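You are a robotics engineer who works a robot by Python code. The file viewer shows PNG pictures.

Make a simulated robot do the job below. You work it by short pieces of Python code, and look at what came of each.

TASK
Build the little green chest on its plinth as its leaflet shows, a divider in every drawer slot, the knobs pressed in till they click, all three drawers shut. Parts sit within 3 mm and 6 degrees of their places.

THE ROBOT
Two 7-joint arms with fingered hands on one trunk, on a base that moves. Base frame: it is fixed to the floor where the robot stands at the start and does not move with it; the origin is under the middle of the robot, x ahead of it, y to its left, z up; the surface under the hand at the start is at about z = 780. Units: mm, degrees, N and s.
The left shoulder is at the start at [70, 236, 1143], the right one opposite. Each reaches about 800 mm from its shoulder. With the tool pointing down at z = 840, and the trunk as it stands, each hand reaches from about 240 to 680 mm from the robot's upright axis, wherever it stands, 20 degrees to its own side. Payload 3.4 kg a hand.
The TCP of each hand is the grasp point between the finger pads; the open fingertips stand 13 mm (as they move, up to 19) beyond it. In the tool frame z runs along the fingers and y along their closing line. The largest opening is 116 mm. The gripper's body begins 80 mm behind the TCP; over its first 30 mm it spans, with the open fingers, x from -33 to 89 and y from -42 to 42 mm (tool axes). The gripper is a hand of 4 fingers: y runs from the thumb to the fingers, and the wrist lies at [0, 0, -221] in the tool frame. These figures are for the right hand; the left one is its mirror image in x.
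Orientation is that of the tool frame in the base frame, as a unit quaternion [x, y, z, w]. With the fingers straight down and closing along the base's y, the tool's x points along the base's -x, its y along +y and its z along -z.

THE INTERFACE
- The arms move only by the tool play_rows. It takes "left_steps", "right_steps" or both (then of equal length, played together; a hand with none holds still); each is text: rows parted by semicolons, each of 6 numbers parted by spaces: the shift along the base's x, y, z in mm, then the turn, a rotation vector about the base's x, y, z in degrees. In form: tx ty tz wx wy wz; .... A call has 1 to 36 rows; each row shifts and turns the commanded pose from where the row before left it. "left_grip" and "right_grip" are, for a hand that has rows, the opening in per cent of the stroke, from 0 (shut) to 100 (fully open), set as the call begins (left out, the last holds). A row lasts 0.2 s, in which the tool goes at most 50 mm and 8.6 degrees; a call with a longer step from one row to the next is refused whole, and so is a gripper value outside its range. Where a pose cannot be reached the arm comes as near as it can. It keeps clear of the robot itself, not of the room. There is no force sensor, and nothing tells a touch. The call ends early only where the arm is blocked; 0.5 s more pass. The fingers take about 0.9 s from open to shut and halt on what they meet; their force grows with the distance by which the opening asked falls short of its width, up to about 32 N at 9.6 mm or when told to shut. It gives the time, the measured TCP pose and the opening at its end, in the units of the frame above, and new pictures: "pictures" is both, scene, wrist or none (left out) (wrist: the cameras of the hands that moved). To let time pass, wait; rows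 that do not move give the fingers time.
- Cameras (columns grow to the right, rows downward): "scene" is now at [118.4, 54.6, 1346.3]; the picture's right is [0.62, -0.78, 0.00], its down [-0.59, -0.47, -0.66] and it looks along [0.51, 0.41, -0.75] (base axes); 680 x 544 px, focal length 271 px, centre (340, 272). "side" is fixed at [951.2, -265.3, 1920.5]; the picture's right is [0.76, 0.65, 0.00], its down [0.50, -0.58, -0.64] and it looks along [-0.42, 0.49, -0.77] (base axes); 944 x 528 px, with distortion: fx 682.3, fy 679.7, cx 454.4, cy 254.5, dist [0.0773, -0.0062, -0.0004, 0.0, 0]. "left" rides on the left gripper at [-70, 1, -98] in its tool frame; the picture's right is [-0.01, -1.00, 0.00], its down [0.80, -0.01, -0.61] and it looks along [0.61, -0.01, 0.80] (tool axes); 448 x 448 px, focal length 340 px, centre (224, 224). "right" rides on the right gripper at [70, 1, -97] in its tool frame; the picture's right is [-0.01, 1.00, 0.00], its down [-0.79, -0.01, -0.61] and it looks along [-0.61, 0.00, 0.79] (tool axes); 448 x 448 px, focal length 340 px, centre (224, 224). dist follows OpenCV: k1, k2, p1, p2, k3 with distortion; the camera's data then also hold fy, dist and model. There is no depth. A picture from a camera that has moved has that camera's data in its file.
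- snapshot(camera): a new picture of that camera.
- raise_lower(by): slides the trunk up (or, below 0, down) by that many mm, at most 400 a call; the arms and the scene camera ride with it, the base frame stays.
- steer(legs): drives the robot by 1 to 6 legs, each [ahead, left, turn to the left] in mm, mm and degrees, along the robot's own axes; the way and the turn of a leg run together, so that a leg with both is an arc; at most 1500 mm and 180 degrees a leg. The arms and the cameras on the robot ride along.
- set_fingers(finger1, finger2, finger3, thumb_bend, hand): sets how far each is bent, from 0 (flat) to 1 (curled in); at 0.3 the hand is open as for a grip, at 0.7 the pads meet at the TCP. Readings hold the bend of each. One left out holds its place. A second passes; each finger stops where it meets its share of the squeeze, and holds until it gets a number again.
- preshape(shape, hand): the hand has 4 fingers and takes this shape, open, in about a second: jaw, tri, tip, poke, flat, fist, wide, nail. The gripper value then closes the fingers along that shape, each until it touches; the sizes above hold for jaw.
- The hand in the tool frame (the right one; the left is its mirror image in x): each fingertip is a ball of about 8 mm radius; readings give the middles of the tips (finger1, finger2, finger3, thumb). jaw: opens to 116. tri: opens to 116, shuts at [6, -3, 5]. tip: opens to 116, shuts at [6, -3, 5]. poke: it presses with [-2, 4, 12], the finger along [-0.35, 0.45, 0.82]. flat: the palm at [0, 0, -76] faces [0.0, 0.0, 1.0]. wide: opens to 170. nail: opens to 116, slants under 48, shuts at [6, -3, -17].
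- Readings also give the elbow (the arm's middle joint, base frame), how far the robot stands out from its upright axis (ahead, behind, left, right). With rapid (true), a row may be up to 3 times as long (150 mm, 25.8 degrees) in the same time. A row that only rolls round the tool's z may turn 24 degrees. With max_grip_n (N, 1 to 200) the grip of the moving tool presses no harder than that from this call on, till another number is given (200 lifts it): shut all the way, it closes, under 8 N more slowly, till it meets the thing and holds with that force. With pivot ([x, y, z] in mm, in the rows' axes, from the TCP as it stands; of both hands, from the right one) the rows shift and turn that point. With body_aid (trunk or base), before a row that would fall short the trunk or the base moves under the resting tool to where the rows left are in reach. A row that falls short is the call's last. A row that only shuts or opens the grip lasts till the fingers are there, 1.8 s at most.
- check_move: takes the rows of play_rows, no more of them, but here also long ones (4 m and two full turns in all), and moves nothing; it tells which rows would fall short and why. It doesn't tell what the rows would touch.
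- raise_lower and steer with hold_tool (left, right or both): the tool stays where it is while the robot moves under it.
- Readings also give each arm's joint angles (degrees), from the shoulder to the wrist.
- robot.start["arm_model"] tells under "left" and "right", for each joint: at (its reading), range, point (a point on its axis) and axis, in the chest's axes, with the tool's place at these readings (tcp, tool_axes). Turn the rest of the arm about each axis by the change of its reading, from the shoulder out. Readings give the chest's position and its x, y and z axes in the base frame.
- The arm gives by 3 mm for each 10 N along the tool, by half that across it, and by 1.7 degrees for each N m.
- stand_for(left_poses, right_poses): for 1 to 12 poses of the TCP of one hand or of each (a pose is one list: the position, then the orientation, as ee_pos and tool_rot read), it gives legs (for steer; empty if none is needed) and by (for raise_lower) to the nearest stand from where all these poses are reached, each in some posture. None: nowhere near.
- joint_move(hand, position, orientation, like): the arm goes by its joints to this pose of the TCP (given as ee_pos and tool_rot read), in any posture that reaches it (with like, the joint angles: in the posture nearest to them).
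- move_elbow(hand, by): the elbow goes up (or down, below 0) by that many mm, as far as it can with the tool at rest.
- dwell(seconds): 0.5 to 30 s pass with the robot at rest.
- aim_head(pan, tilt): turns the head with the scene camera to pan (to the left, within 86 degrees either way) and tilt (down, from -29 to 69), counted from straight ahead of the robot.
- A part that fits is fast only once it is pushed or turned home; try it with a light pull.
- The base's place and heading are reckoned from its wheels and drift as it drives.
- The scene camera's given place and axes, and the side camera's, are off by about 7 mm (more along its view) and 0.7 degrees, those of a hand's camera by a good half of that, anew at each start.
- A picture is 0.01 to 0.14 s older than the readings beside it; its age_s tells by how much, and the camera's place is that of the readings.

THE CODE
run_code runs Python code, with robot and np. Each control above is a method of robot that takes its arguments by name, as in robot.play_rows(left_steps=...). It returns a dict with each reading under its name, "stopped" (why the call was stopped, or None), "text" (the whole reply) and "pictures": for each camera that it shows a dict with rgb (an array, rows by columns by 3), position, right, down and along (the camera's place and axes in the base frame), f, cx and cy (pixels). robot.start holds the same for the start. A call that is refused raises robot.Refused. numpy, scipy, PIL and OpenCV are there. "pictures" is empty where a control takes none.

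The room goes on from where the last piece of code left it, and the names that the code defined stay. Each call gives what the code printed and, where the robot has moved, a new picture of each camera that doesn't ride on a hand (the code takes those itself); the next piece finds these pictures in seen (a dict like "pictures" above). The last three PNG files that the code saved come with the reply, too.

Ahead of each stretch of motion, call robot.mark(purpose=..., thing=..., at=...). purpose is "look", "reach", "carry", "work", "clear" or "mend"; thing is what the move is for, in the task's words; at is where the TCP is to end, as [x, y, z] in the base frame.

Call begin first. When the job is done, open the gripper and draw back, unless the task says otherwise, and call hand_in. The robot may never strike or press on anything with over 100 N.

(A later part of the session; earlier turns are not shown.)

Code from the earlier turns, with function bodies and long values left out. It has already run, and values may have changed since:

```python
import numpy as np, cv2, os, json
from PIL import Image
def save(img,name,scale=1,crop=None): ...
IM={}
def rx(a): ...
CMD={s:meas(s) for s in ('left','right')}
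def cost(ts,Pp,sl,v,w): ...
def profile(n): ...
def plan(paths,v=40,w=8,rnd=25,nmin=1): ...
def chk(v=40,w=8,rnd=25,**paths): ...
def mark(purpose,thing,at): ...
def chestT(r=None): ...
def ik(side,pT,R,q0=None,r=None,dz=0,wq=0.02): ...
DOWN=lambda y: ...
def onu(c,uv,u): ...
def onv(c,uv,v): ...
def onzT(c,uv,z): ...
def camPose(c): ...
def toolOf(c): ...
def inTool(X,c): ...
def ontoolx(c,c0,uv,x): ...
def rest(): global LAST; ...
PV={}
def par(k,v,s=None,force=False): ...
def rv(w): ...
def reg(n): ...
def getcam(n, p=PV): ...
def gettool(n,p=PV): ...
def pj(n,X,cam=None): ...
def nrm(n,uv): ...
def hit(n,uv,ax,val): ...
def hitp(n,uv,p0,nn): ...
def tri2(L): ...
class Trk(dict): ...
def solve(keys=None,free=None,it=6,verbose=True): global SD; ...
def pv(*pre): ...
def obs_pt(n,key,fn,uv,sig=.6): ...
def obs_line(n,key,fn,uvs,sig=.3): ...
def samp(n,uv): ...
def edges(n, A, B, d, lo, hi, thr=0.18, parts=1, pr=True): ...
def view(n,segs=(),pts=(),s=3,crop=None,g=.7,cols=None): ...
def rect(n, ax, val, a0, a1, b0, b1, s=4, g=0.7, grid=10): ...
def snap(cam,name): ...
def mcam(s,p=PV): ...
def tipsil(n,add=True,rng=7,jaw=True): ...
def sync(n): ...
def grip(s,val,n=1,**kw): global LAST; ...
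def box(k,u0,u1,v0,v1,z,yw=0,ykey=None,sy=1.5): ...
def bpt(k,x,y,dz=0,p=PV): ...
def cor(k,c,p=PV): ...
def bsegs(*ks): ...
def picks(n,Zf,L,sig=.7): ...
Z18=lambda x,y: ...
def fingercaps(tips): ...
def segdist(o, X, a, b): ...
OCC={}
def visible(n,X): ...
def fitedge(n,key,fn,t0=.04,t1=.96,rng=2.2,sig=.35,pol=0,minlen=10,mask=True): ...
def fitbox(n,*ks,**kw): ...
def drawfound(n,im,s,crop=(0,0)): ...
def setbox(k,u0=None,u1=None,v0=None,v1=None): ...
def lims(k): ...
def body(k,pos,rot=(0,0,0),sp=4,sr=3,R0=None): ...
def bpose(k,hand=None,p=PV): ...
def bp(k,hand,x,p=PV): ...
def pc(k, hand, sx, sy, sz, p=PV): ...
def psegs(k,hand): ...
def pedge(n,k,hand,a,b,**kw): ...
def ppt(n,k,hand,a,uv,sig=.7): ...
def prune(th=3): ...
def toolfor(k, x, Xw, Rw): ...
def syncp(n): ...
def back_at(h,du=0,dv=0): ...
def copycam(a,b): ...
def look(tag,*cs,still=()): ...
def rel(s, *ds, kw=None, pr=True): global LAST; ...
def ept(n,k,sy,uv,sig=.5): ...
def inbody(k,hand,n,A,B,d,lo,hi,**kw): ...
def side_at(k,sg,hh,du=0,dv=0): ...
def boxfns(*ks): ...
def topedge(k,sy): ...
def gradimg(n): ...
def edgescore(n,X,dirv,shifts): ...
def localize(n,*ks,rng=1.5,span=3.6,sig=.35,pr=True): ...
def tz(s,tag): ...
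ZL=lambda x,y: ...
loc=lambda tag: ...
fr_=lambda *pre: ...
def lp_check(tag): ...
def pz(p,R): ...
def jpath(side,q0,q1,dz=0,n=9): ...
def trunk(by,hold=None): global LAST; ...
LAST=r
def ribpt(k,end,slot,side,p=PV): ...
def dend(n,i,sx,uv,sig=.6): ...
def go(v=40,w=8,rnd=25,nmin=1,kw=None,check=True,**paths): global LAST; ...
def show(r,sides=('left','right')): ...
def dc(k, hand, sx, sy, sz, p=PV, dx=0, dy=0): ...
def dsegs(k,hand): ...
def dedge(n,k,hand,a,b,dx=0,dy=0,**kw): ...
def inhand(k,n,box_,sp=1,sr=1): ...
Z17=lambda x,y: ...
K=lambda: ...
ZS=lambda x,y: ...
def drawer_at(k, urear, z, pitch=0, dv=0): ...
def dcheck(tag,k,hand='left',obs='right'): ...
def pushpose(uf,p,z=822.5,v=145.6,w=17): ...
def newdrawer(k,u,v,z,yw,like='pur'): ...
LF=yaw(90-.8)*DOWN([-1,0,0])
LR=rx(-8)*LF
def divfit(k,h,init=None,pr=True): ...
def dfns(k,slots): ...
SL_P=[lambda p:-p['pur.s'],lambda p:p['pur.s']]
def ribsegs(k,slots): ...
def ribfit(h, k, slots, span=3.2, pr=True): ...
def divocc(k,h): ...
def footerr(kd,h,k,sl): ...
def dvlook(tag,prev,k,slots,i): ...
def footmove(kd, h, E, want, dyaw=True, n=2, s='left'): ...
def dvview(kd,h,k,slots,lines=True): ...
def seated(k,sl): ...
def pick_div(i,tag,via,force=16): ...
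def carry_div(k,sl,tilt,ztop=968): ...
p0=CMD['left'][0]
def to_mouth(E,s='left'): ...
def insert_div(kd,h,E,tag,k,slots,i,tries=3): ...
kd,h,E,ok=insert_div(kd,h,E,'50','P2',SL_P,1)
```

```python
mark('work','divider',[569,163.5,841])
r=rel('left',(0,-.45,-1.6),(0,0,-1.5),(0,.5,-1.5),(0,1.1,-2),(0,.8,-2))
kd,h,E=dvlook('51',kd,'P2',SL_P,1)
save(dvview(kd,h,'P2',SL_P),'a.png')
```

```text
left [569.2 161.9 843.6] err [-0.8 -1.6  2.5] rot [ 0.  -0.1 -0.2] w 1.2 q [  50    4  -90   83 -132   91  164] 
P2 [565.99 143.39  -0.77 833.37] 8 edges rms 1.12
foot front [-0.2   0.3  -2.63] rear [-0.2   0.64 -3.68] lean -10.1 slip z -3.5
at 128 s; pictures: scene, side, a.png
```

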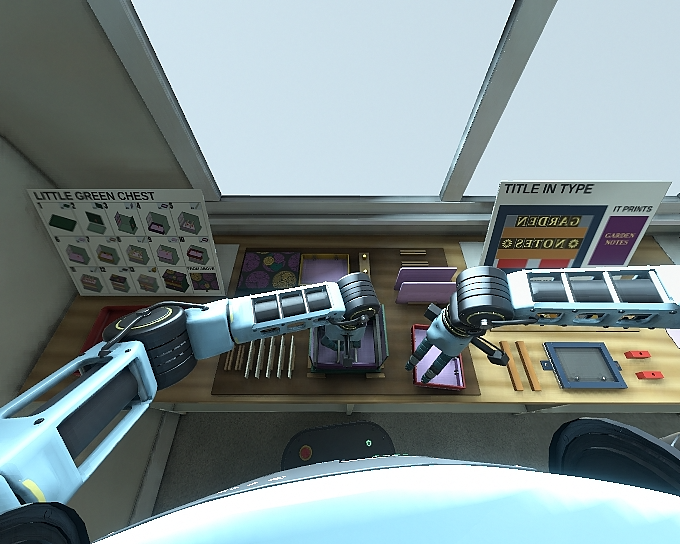

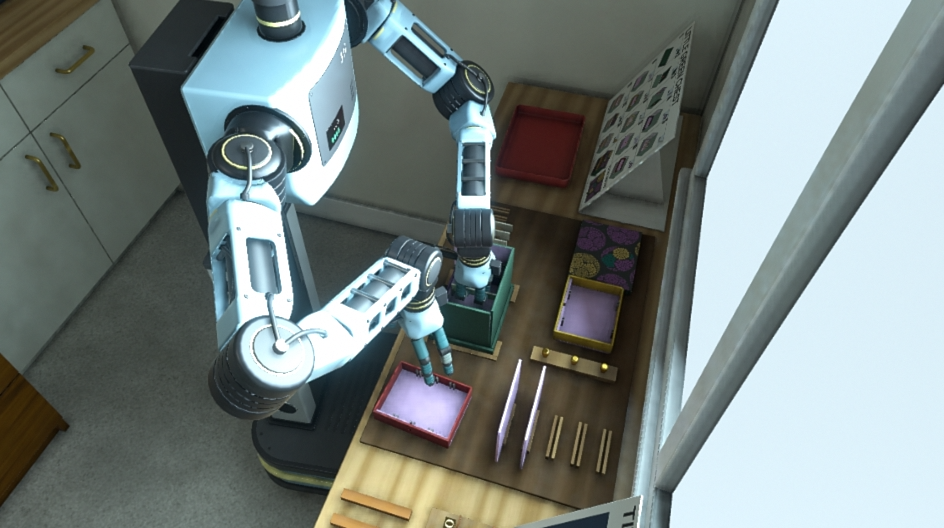

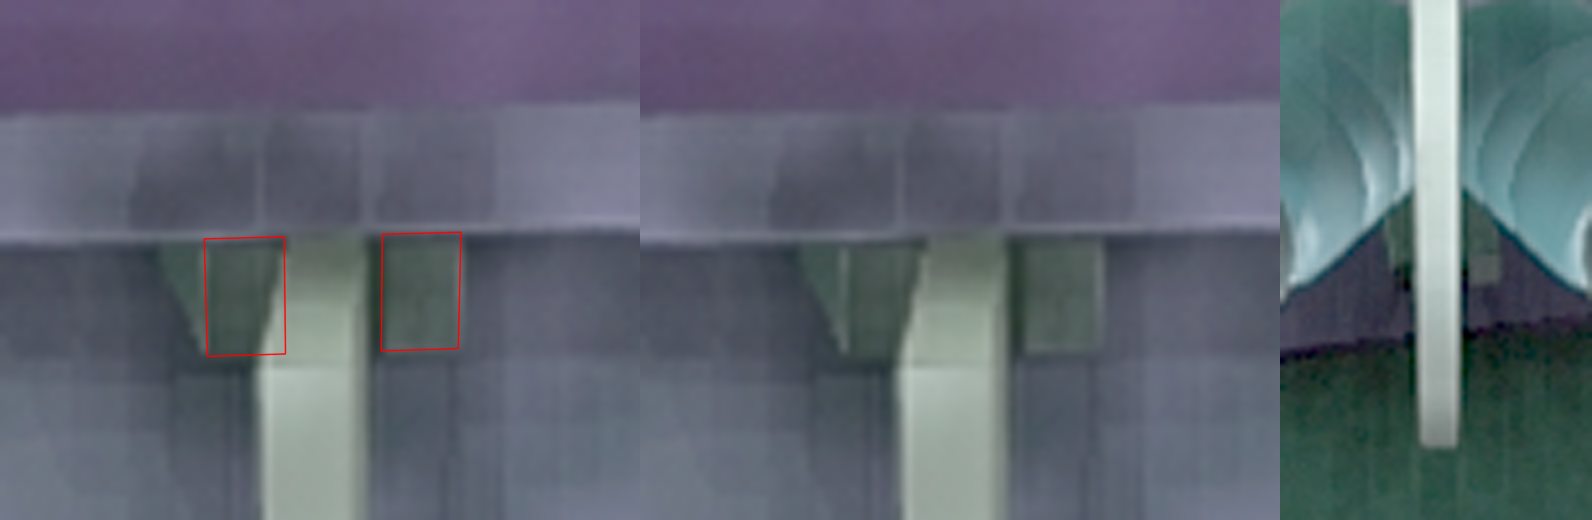

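```python
r=rel('left',(.2,.5,1.2,-1.5,0,0),(0,.9,0,-1.5,0,0),(0,.7,-1.5),(0,.3,-2.2))
kd,h,E=dvlook('52',kd,'P2',SL_P,1)
if E[:,2].max()<-4.3:
    r=rel('left',(0,-.5,0),(0,-.5,0),(0,0,0),kw=dict(left_grip=6))
    look('53','left');h='53left';OCC[h]=[];ribfit(h,'P2',SL_P)
    save(np.hstack([view(h,seated('P2',SL_P[1]),s=2,crop=(150,10,300,310),g=.55),view(h,s=2,crop=(0,10,400,310),g=.55)]),'a.png')
```

```text
left [569.1 163.5 839. ] err [-0.3 -1.6 -1.6] rot [-0.2 -0.1 -0.2] w 1.2 q [  50    7  -89   85 -132   88  163] 
P2 [566.25 144.02  -0.87 833.3 ] 8 edges rms 0.82
foot front [-0.21  0.55 -6.69] rear [-0.22  0.69 -7.38] lean -6.0 slip z -3.5
left [568.2 165.8 839.2] err [-1.6  2.  -0.1] rot [ 0.1  0.  -0.1] w 4.9 q [  49    7  -89   85 -132   88  163] 
P2 [566.34 145.01  -0.7  833.58] 10 edges rms 0.76
at 130 s; pictures: scene, side, a.png
```

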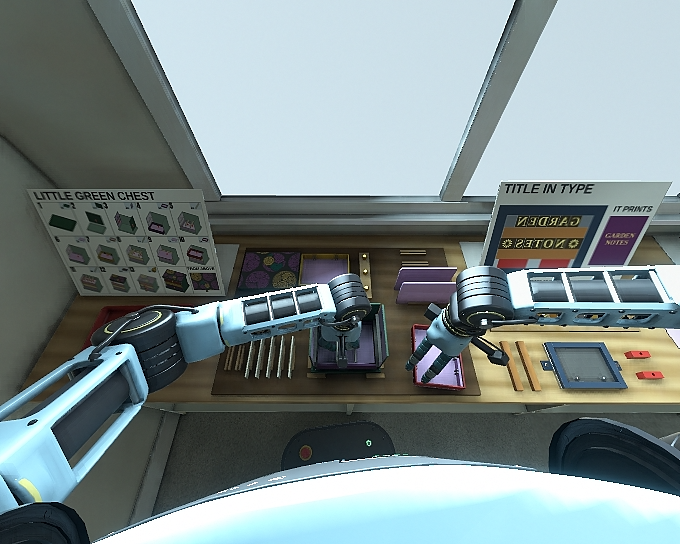

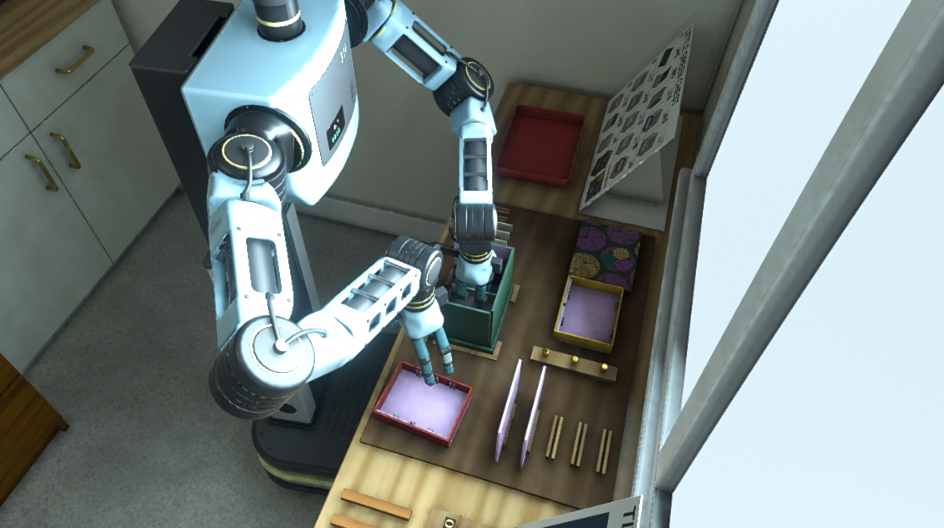

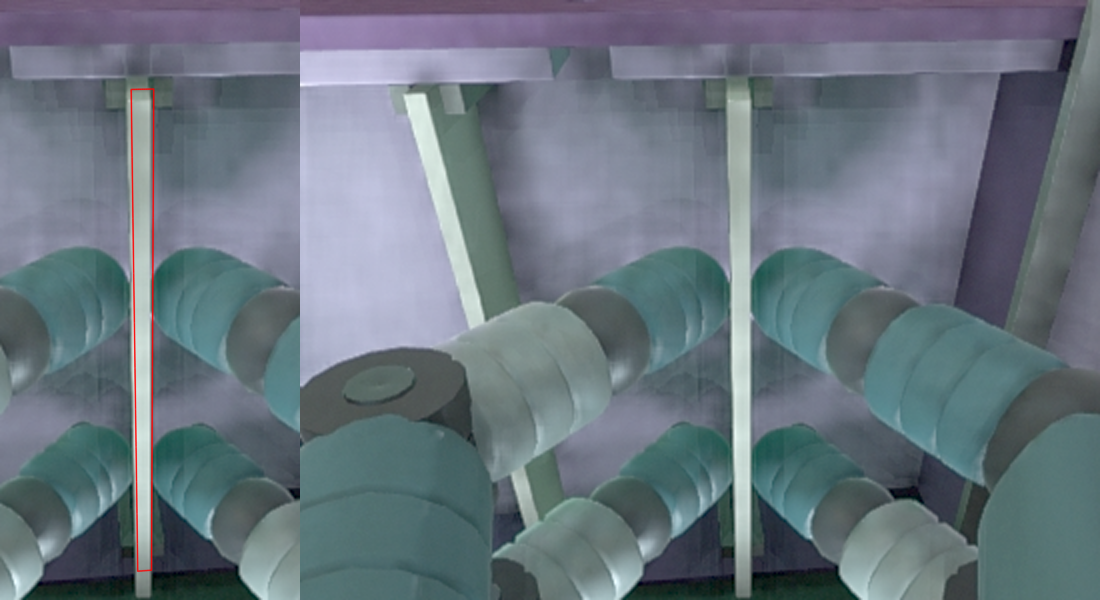

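```python
import inspect
look('54','left','right',still={'left':'53left'})
save(np.hstack([view('54left',seated('P2',SL_P[1]),s=2),view('54right',s=2)]),'a.png') if False else None
```

```text
at 130 s; pictures: none, as the robot has not moved
```

```python
save(np.hstack([view('54left',seated('P2',SL_P[1])+seated('P2',SL_P[0]),s=2),view('54right',s=2)]),'a.png')
save(np.hstack([view('54left',seated('P2',SL_P[1]),s=8,crop=(180,15,260,90),g=.6),view('54left',s=8,crop=(180,15,260,90),g=.6),view('54left',seated('P2',SL_P[1]),s=6,crop=(190,225,250,325),g=.45)]),'b.png')
print(LAST['left_fingertips'],LAST['left_width'],gettool('54left')[0],CMD['left'][0])
print(LAST['text'])
```

```text
[[-19.1, 9.1, 3.6], [18.8, 9.5, 5.0], [18.9, -10.2, 4.1], [-18.3, -8.4, 4.4]] 4.9 [569.41 166.15 838.9 ] [569.76 163.84 839.34]
time: 130.0
left_ee_pos: [455.6, 377.8, 839.2]
left_tool_rot: [0.98, 0.194, -0.009, -0.044]
left_width: 4.9
left_shape: jaw
left_bend: [0.69, 0.69, 0.69, 0.68]
left_fingertips: [[-19.1, 9.1, 3.6], [18.8, 9.5, 5.0], [18.9, -10.2, 4.1], [-18.3, -8.4, 4.4]]
left_joint angles: [49.4, 7.0, -89.2, 85.3, -131.5, 88.0, 163.0]
left_elbow: [252.7, 573.9, 1116.0]
right_ee_pos: [495.9, 173.3, 926.4]
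right_tool_rot: [-0.581, 0.814, 0.0, -0.001]
right_width: 115.9
right_shape: jaw
right_bend: [0.3, 0.3, 0.3, 0.29]
right_fingertips: [[19.7, 65.3, 5.3], [-18.9, 66.2, 4.6], [-18.0, -65.9, 4.6], [19.3, -65.9, 5.1]]
right_joint angles: [78.0, 72.3, -112.9, 139.0, -119.6, 71.3, 121.5]
right_elbow: [530.5, -108.5, 1261.1]
left joints allow a turn about the tool's z of: [340.0, -30.0]
trunk travel left (down, up): [-800.0, 140.0]
robot x, y, heading: [137.8, 222.1, 30.5]
stands out: [394.0, 263.0, 301.0, 556.0]
chest position: [137.3, 225.3, 1293.1]
chest axes: [[0.8646, 0.5025, -0.0021], [-0.5025, 0.8646, 0.0012], [0.0024, 0.0, 1.0]]
head pan, tilt: [-6.9, 56.1]
at 130 s; pictures: a.png, b.png
```

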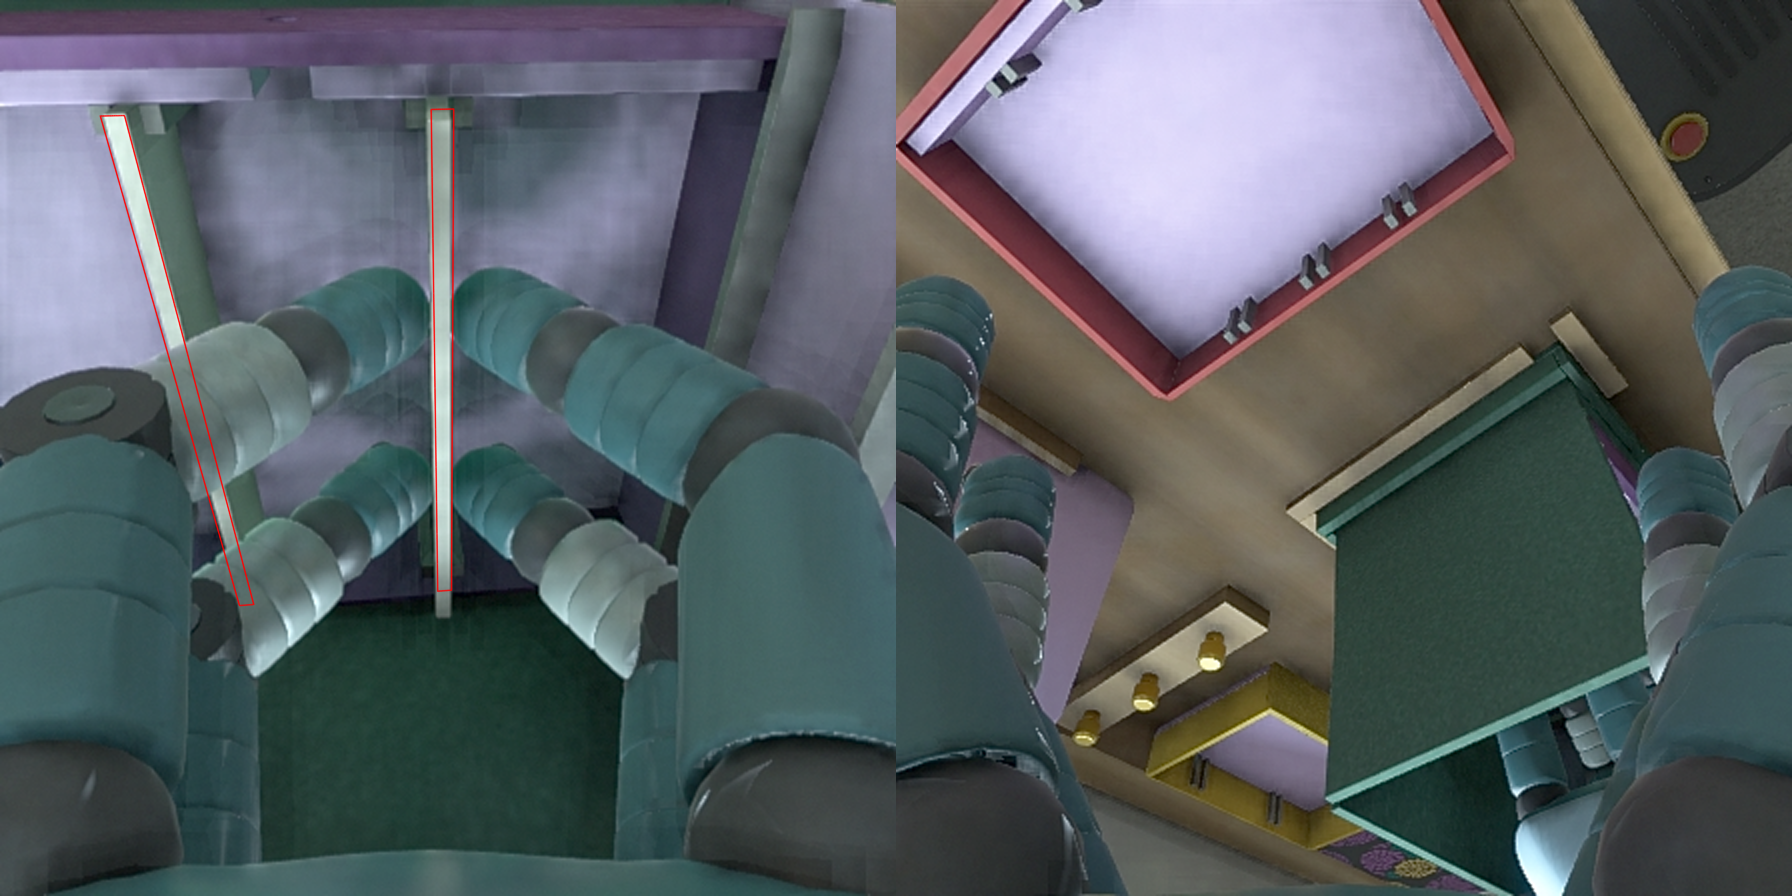

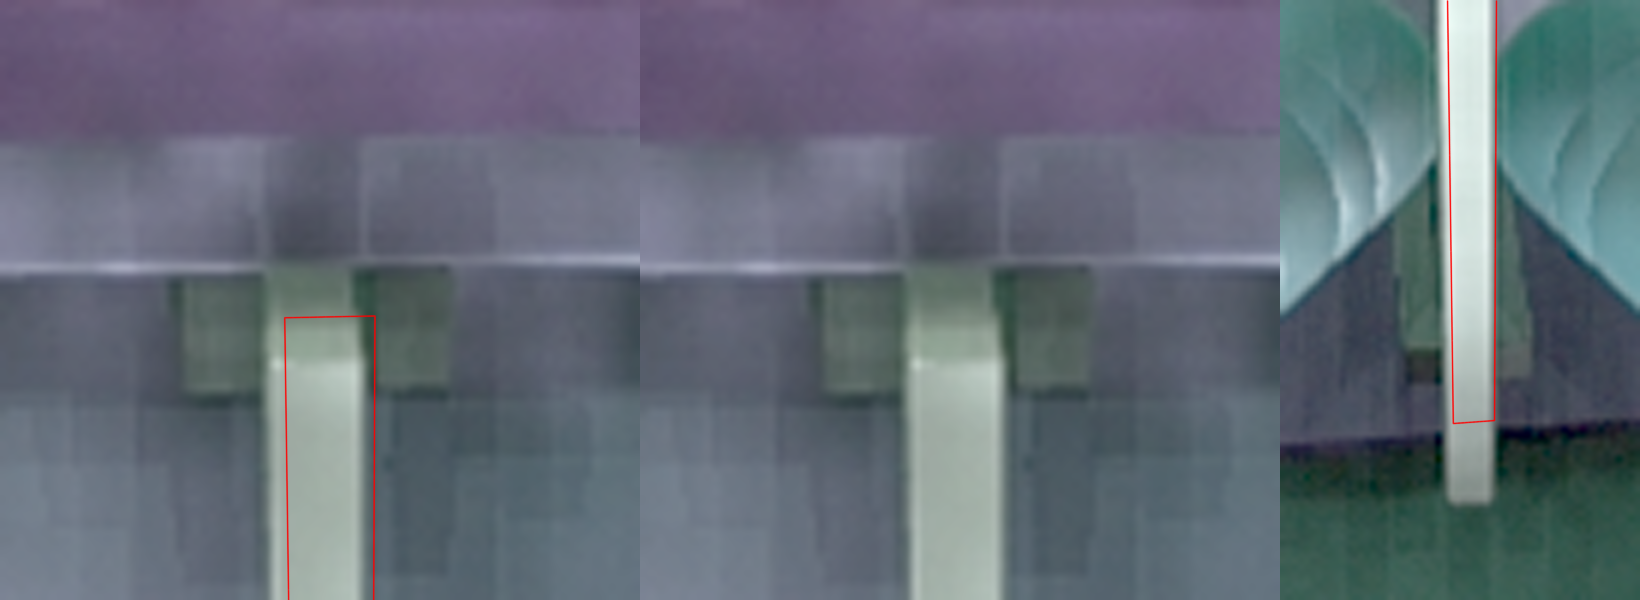

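```python
sync('54left');mark('clear','divider',CMD['left'][0]+[0,-.8,0])
rel('left',(0,-.4,0),(0,-.4,0),(0,0,0),kw=dict(left_grip=9))
look('55','left');h='55left';OCC[h]=[];ribfit(h,'P2',SL_P)
save(np.hstack([view(h,seated('P2',SL_P[1])+seated('P2',SL_P[0]),s=2),view(h,s=2)]),'a.png')
save(np.hstack([view(h,seated('P2',SL_P[1]),s=8,crop=(180,15,260,90),g=.6),view(h,s=8,crop=(180,15,260,90),g=.6),view(h,seated('P2',SL_P[1]),s=6,crop=(190,225,250,325),g=.45)]),'b.png')
```

```text
left [570.9 162.8 838. ] err [ 1.5 -2.6 -0.9] rot [-0.  -0.1 -0.2] w 9.4 q [  50    6  -89   85 -132   88  163] 
P2 [566.58 144.27  -0.79 833.32] 11 edges rms 1.33
at 131 s; pictures: scene, side, a.png, b.png
```

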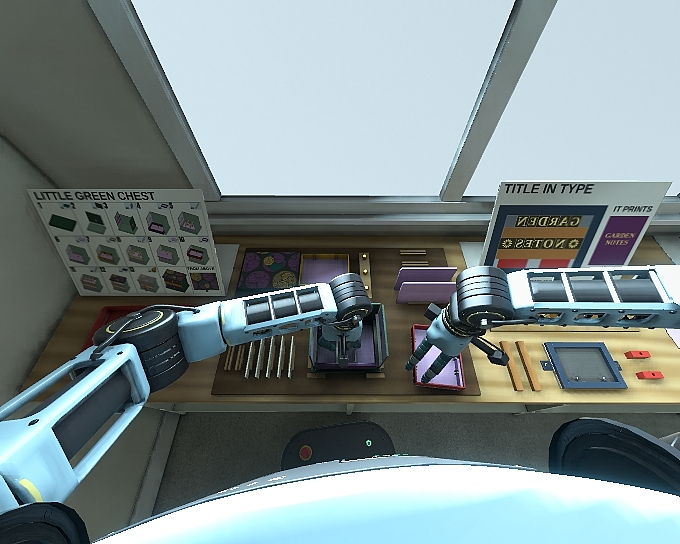

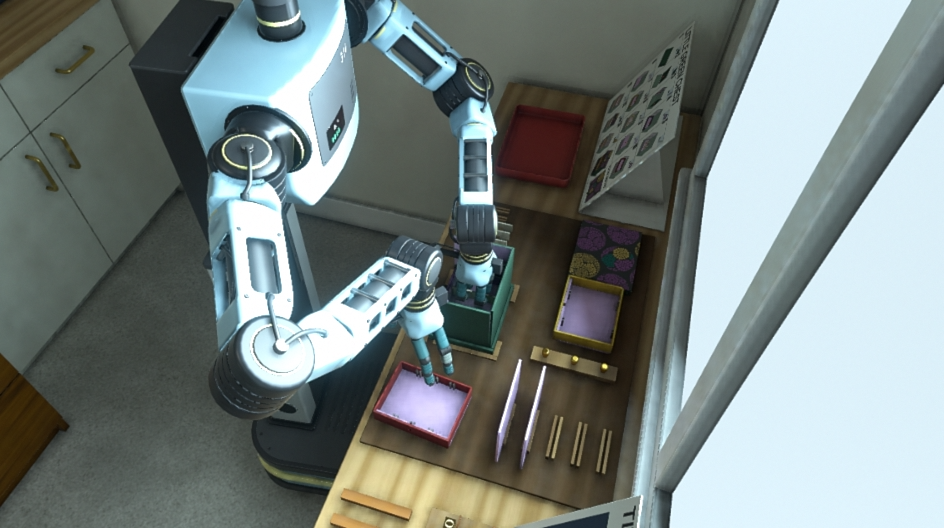

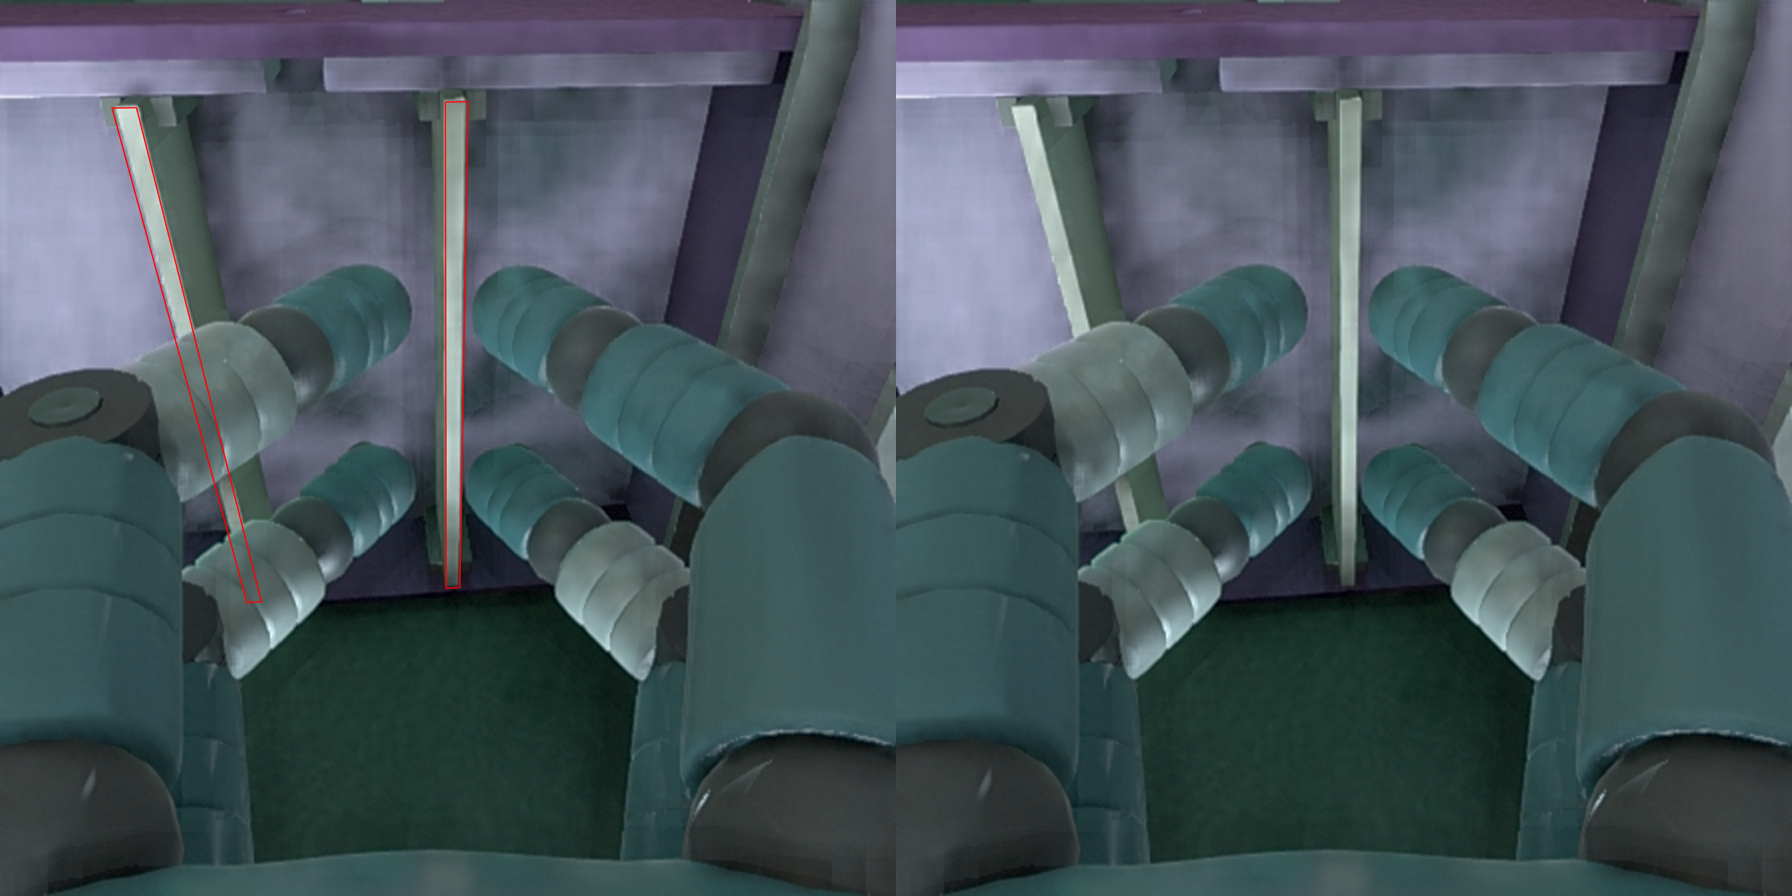

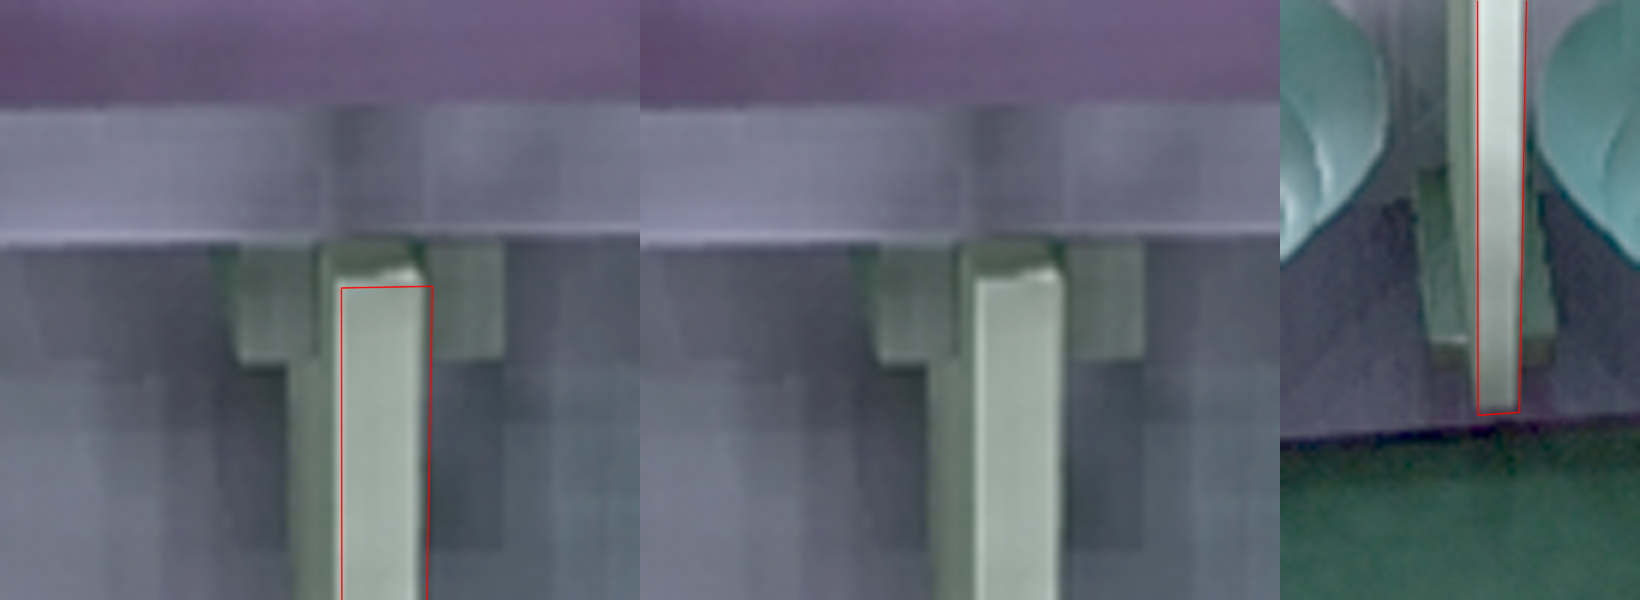

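```python
print([k for k in IM])
look('55','scene','side')
pv('s1','s2')
a=rect('55side','u',694,-160,20,780,920,s=4);b=rect('55side','u',737,-160,20,780,920,s=4)
c=rect('55scene','u',690,-160,20,780,920,s=4);d=view('55side',s=5,crop=(470,350,614,462))
save(np.vstack([np.hstack([a,b]),np.hstack([c,d])]),'a.png')
print(getcam('55side')[0],getcam('55scene')[0])
import glob;print(glob.glob('*.png'))
```

```text
['0scene', '0side', '0left', '0right', '1side', '1scene', '1left', '1right', '2right', '2side', '2scene', '3right', '3scene', '3side', '4right', '4scene', '4side', '5side', '5scene', '5left', '5right', '6left', '6right', '6scene', '7right', '7left', '8right', '8left', '9right', '9left', '10right', '11right', '11left', '11scene', '11side', '12right', '13right', '13left', '13scene', '14right', '14left', '14scene', '15right', '15left', '16right', '17right', '18right', '18left', '18scene', '19right', '19left', '19scene', '20right', '20left', '21right', '21left', '22right', '22left', '22scene', '24right', '25right', '25left', '26left', '26scene', '26side', '27left', '27right', '27scene', '28left', '28right', '28scene', '29left', '30left', '30side', '30scene', '31left', '31right', '31scene', '31side', '32left', '32right', '32scene', '33left', '33right', '33scene', '34left', '35left', '35right', '35scene', '36left', '36right', '36scene', '37left', '38left', '39left', '40left', '41left', '42left', '43left', '44left', '45left', '46left', '47left', '47gleft', '48left', '49left', '50aleft', '50bleft', '50cleft', '51left', '52left', '53left', '54left', '54right', '55left']
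s1.u=692.00  s1.v=-70.49  s1.a=2.00  s1.b=71.50  s1.z=904.00  s1.y=-0.60
s2.u=735.20  s2.v=-70.48  s2.a=2.00  s2.b=71.50  s2.z=904.00  s2.y=-0.63
[ 769.17 -626.06 1925.86] [ 350.62  158.34 1480.87]
['r.png', 'a.png', 'c.png', 's.png', 'l.png', 'b.png']
at 131 s; pictures: a.png
```

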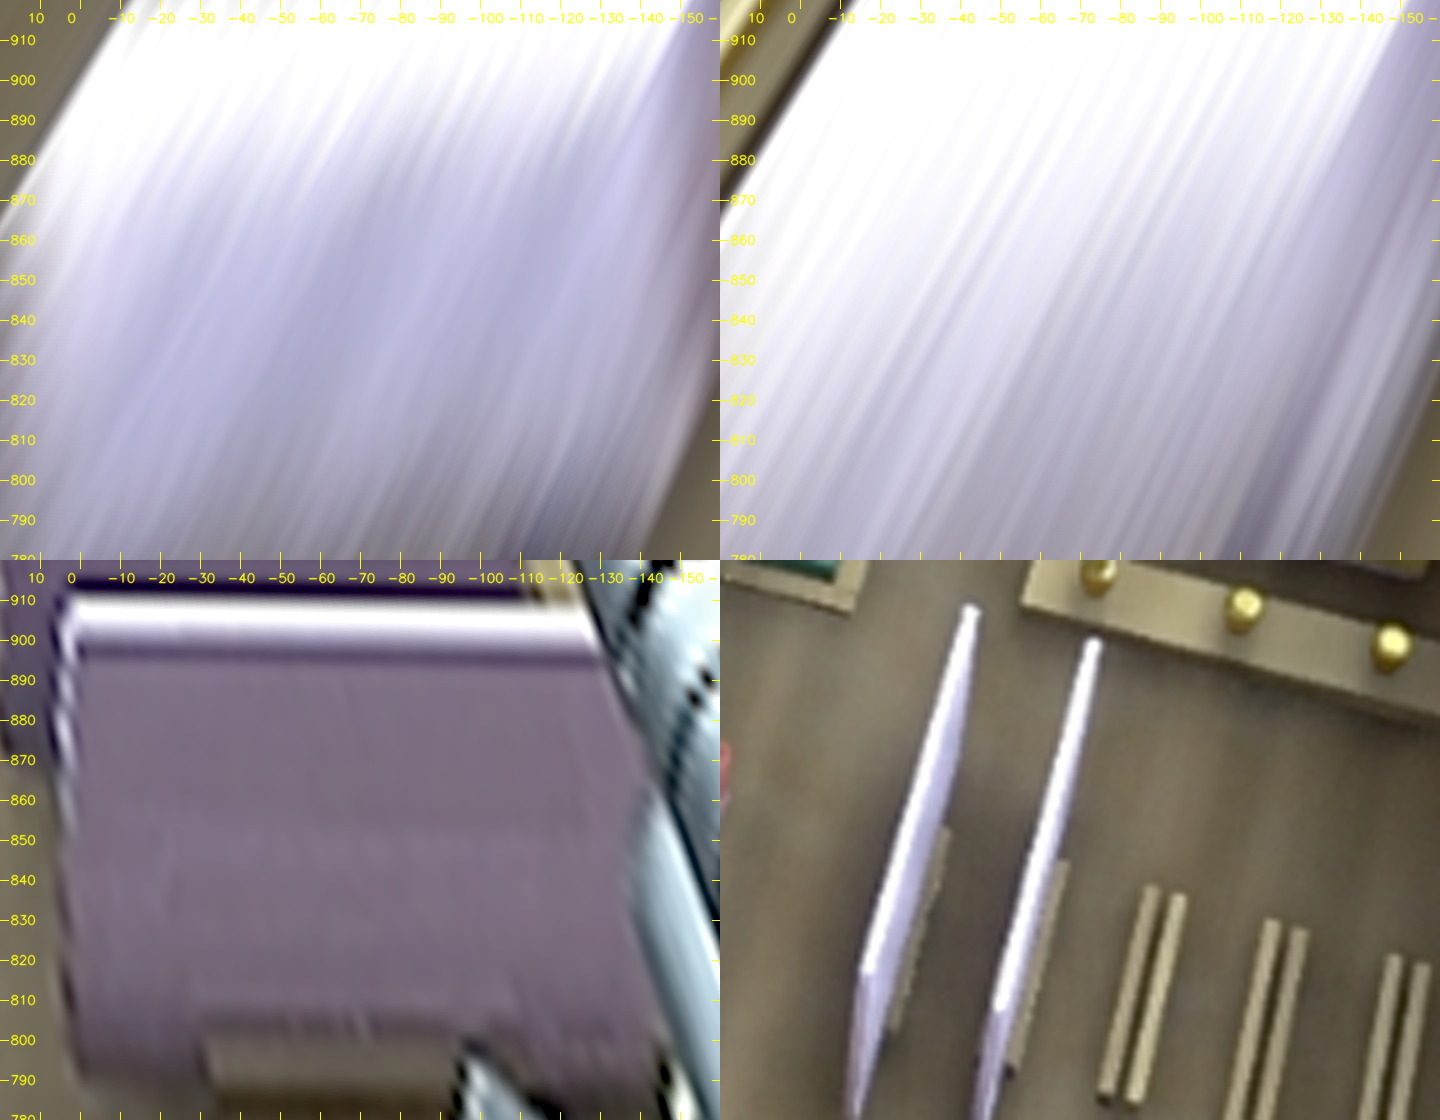

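```python
C=np.array([[690,v,z] for v in (-140,-70,0) for z in (790,850,900)])
L=[]
for n in IM:
    if IM[n]['cam'] in('side',): continue
    o,R=getcam(n)
    if o[0]>640 or ((C-o)@R[:,2]).min()<20: continue
    q=pj(n,C);H,W=IM[n]['rgb'].shape[:2];ok=(q[:,0]>0)&(q[:,0]<W)&(q[:,1]>0)&(q[:,1]<H)
    area=abs(np.cross(pj(n,[690,-60,850])-pj(n,[690,-70,850]),pj(n,[690,-70,860])-pj(n,[690,-70,850])))/100
    if ok.sum()>=3: L.append((round(float(area),2),n,int(ok.sum()),np.round(o).tolist()))
L.sort(reverse=True);print(L[:20])
ns=[x[1] for x in L[:6]]
ims=[rect(n,'u',690,-165,25,775,925,s=3.2) for n in ns]
save(np.vstack([np.hstack(ims[:3]),np.hstack(ims[3:6])]),'a.png');print(ns)
```

```text
[(1.95, '54right', 5, [476.0, -90.0, 1023.0]), (1.94, '35right', 5, [475.0, -91.0, 1022.0]), (1.94, '33right', 5, [475.0, -90.0, 1023.0]), (1.94, '31right', 5, [475.0, -90.0, 1023.0]), (1.94, '28right', 5, [474.0, -90.0, 1023.0]), (1.93, '36right', 5, [475.0, -90.0, 1023.0]), (1.93, '32right', 5, [475.0, -90.0, 1023.0]), (1.13, '36left', 5, [484.0, 215.0, 922.0]), (1.12, '37left', 5, [488.0, 215.0, 923.0]), (0.44, '0right', 9, [383.0, -120.0, 1202.0]), (0.12, '9left', 5, [599.0, 442.0, 1028.0]), (0.12, '8left', 5, [599.0, 442.0, 1028.0]), (0.12, '7left', 5, [599.0, 442.0, 1028.0]), (0.12, '6scene', 9, [351.0, 161.0, 1331.0]), (0.12, '6left', 5, [600.0, 442.0, 1028.0]), (0.12, '5scene', 9, [351.0, 161.0, 1331.0]), (0.12, '5left', 5, [599.0, 442.0, 1028.0]), (0.12, '4scene', 9, [351.0, 161.0, 1329.0]), (0.12, '3scene', 9, [350.0, 161.0, 1329.0]), (0.12, '2scene', 9, [350.0, 161.0, 1329.0])]
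['54right', '35right', '33right', '31right', '28right', '36right']
at 131 s; pictures: a.png
```

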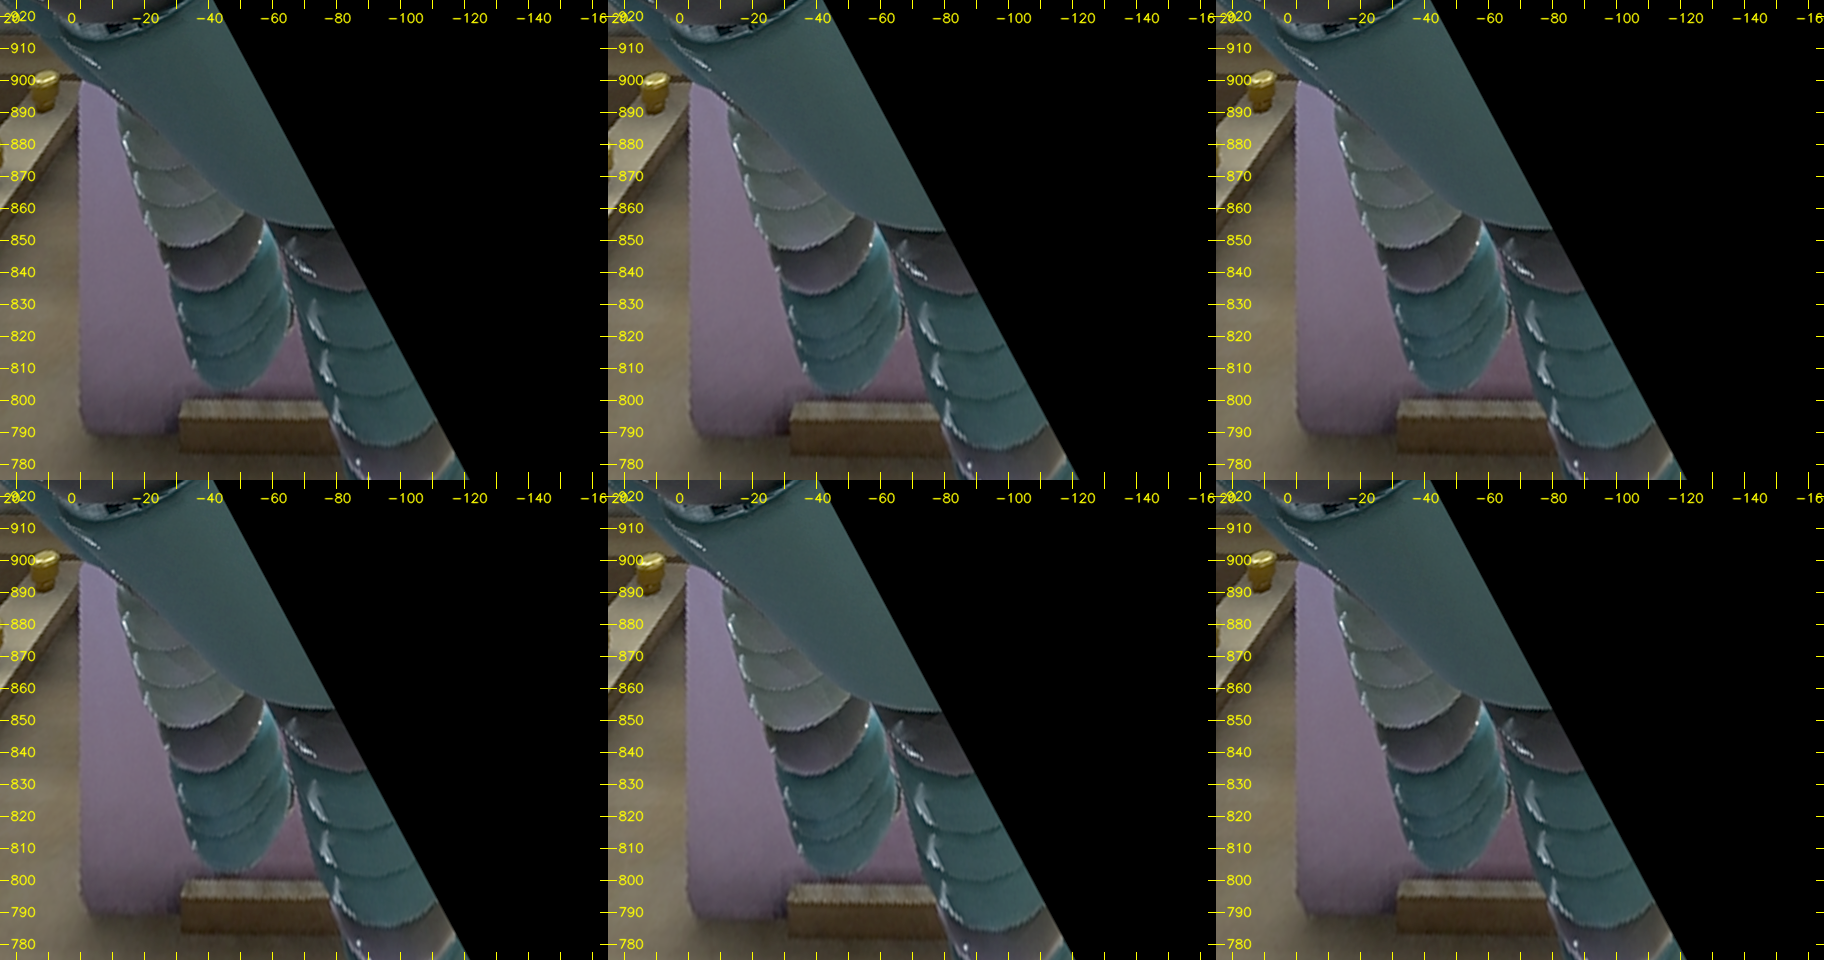

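```python
ns=['36left','0right','6scene']
ims=[rect(n,'u',690,-165,25,775,925,s=3.2) for n in ns]
save(np.hstack(ims),'a.png')
print(Image.open('l.png').size)
im=np.array(Image.open('l.png').convert('RGB'));save(im,'b.png',scale=min(1,1880/im.shape[1]))
```

```text
(896, 896)
at 131 s; pictures: a.png, b.png
```

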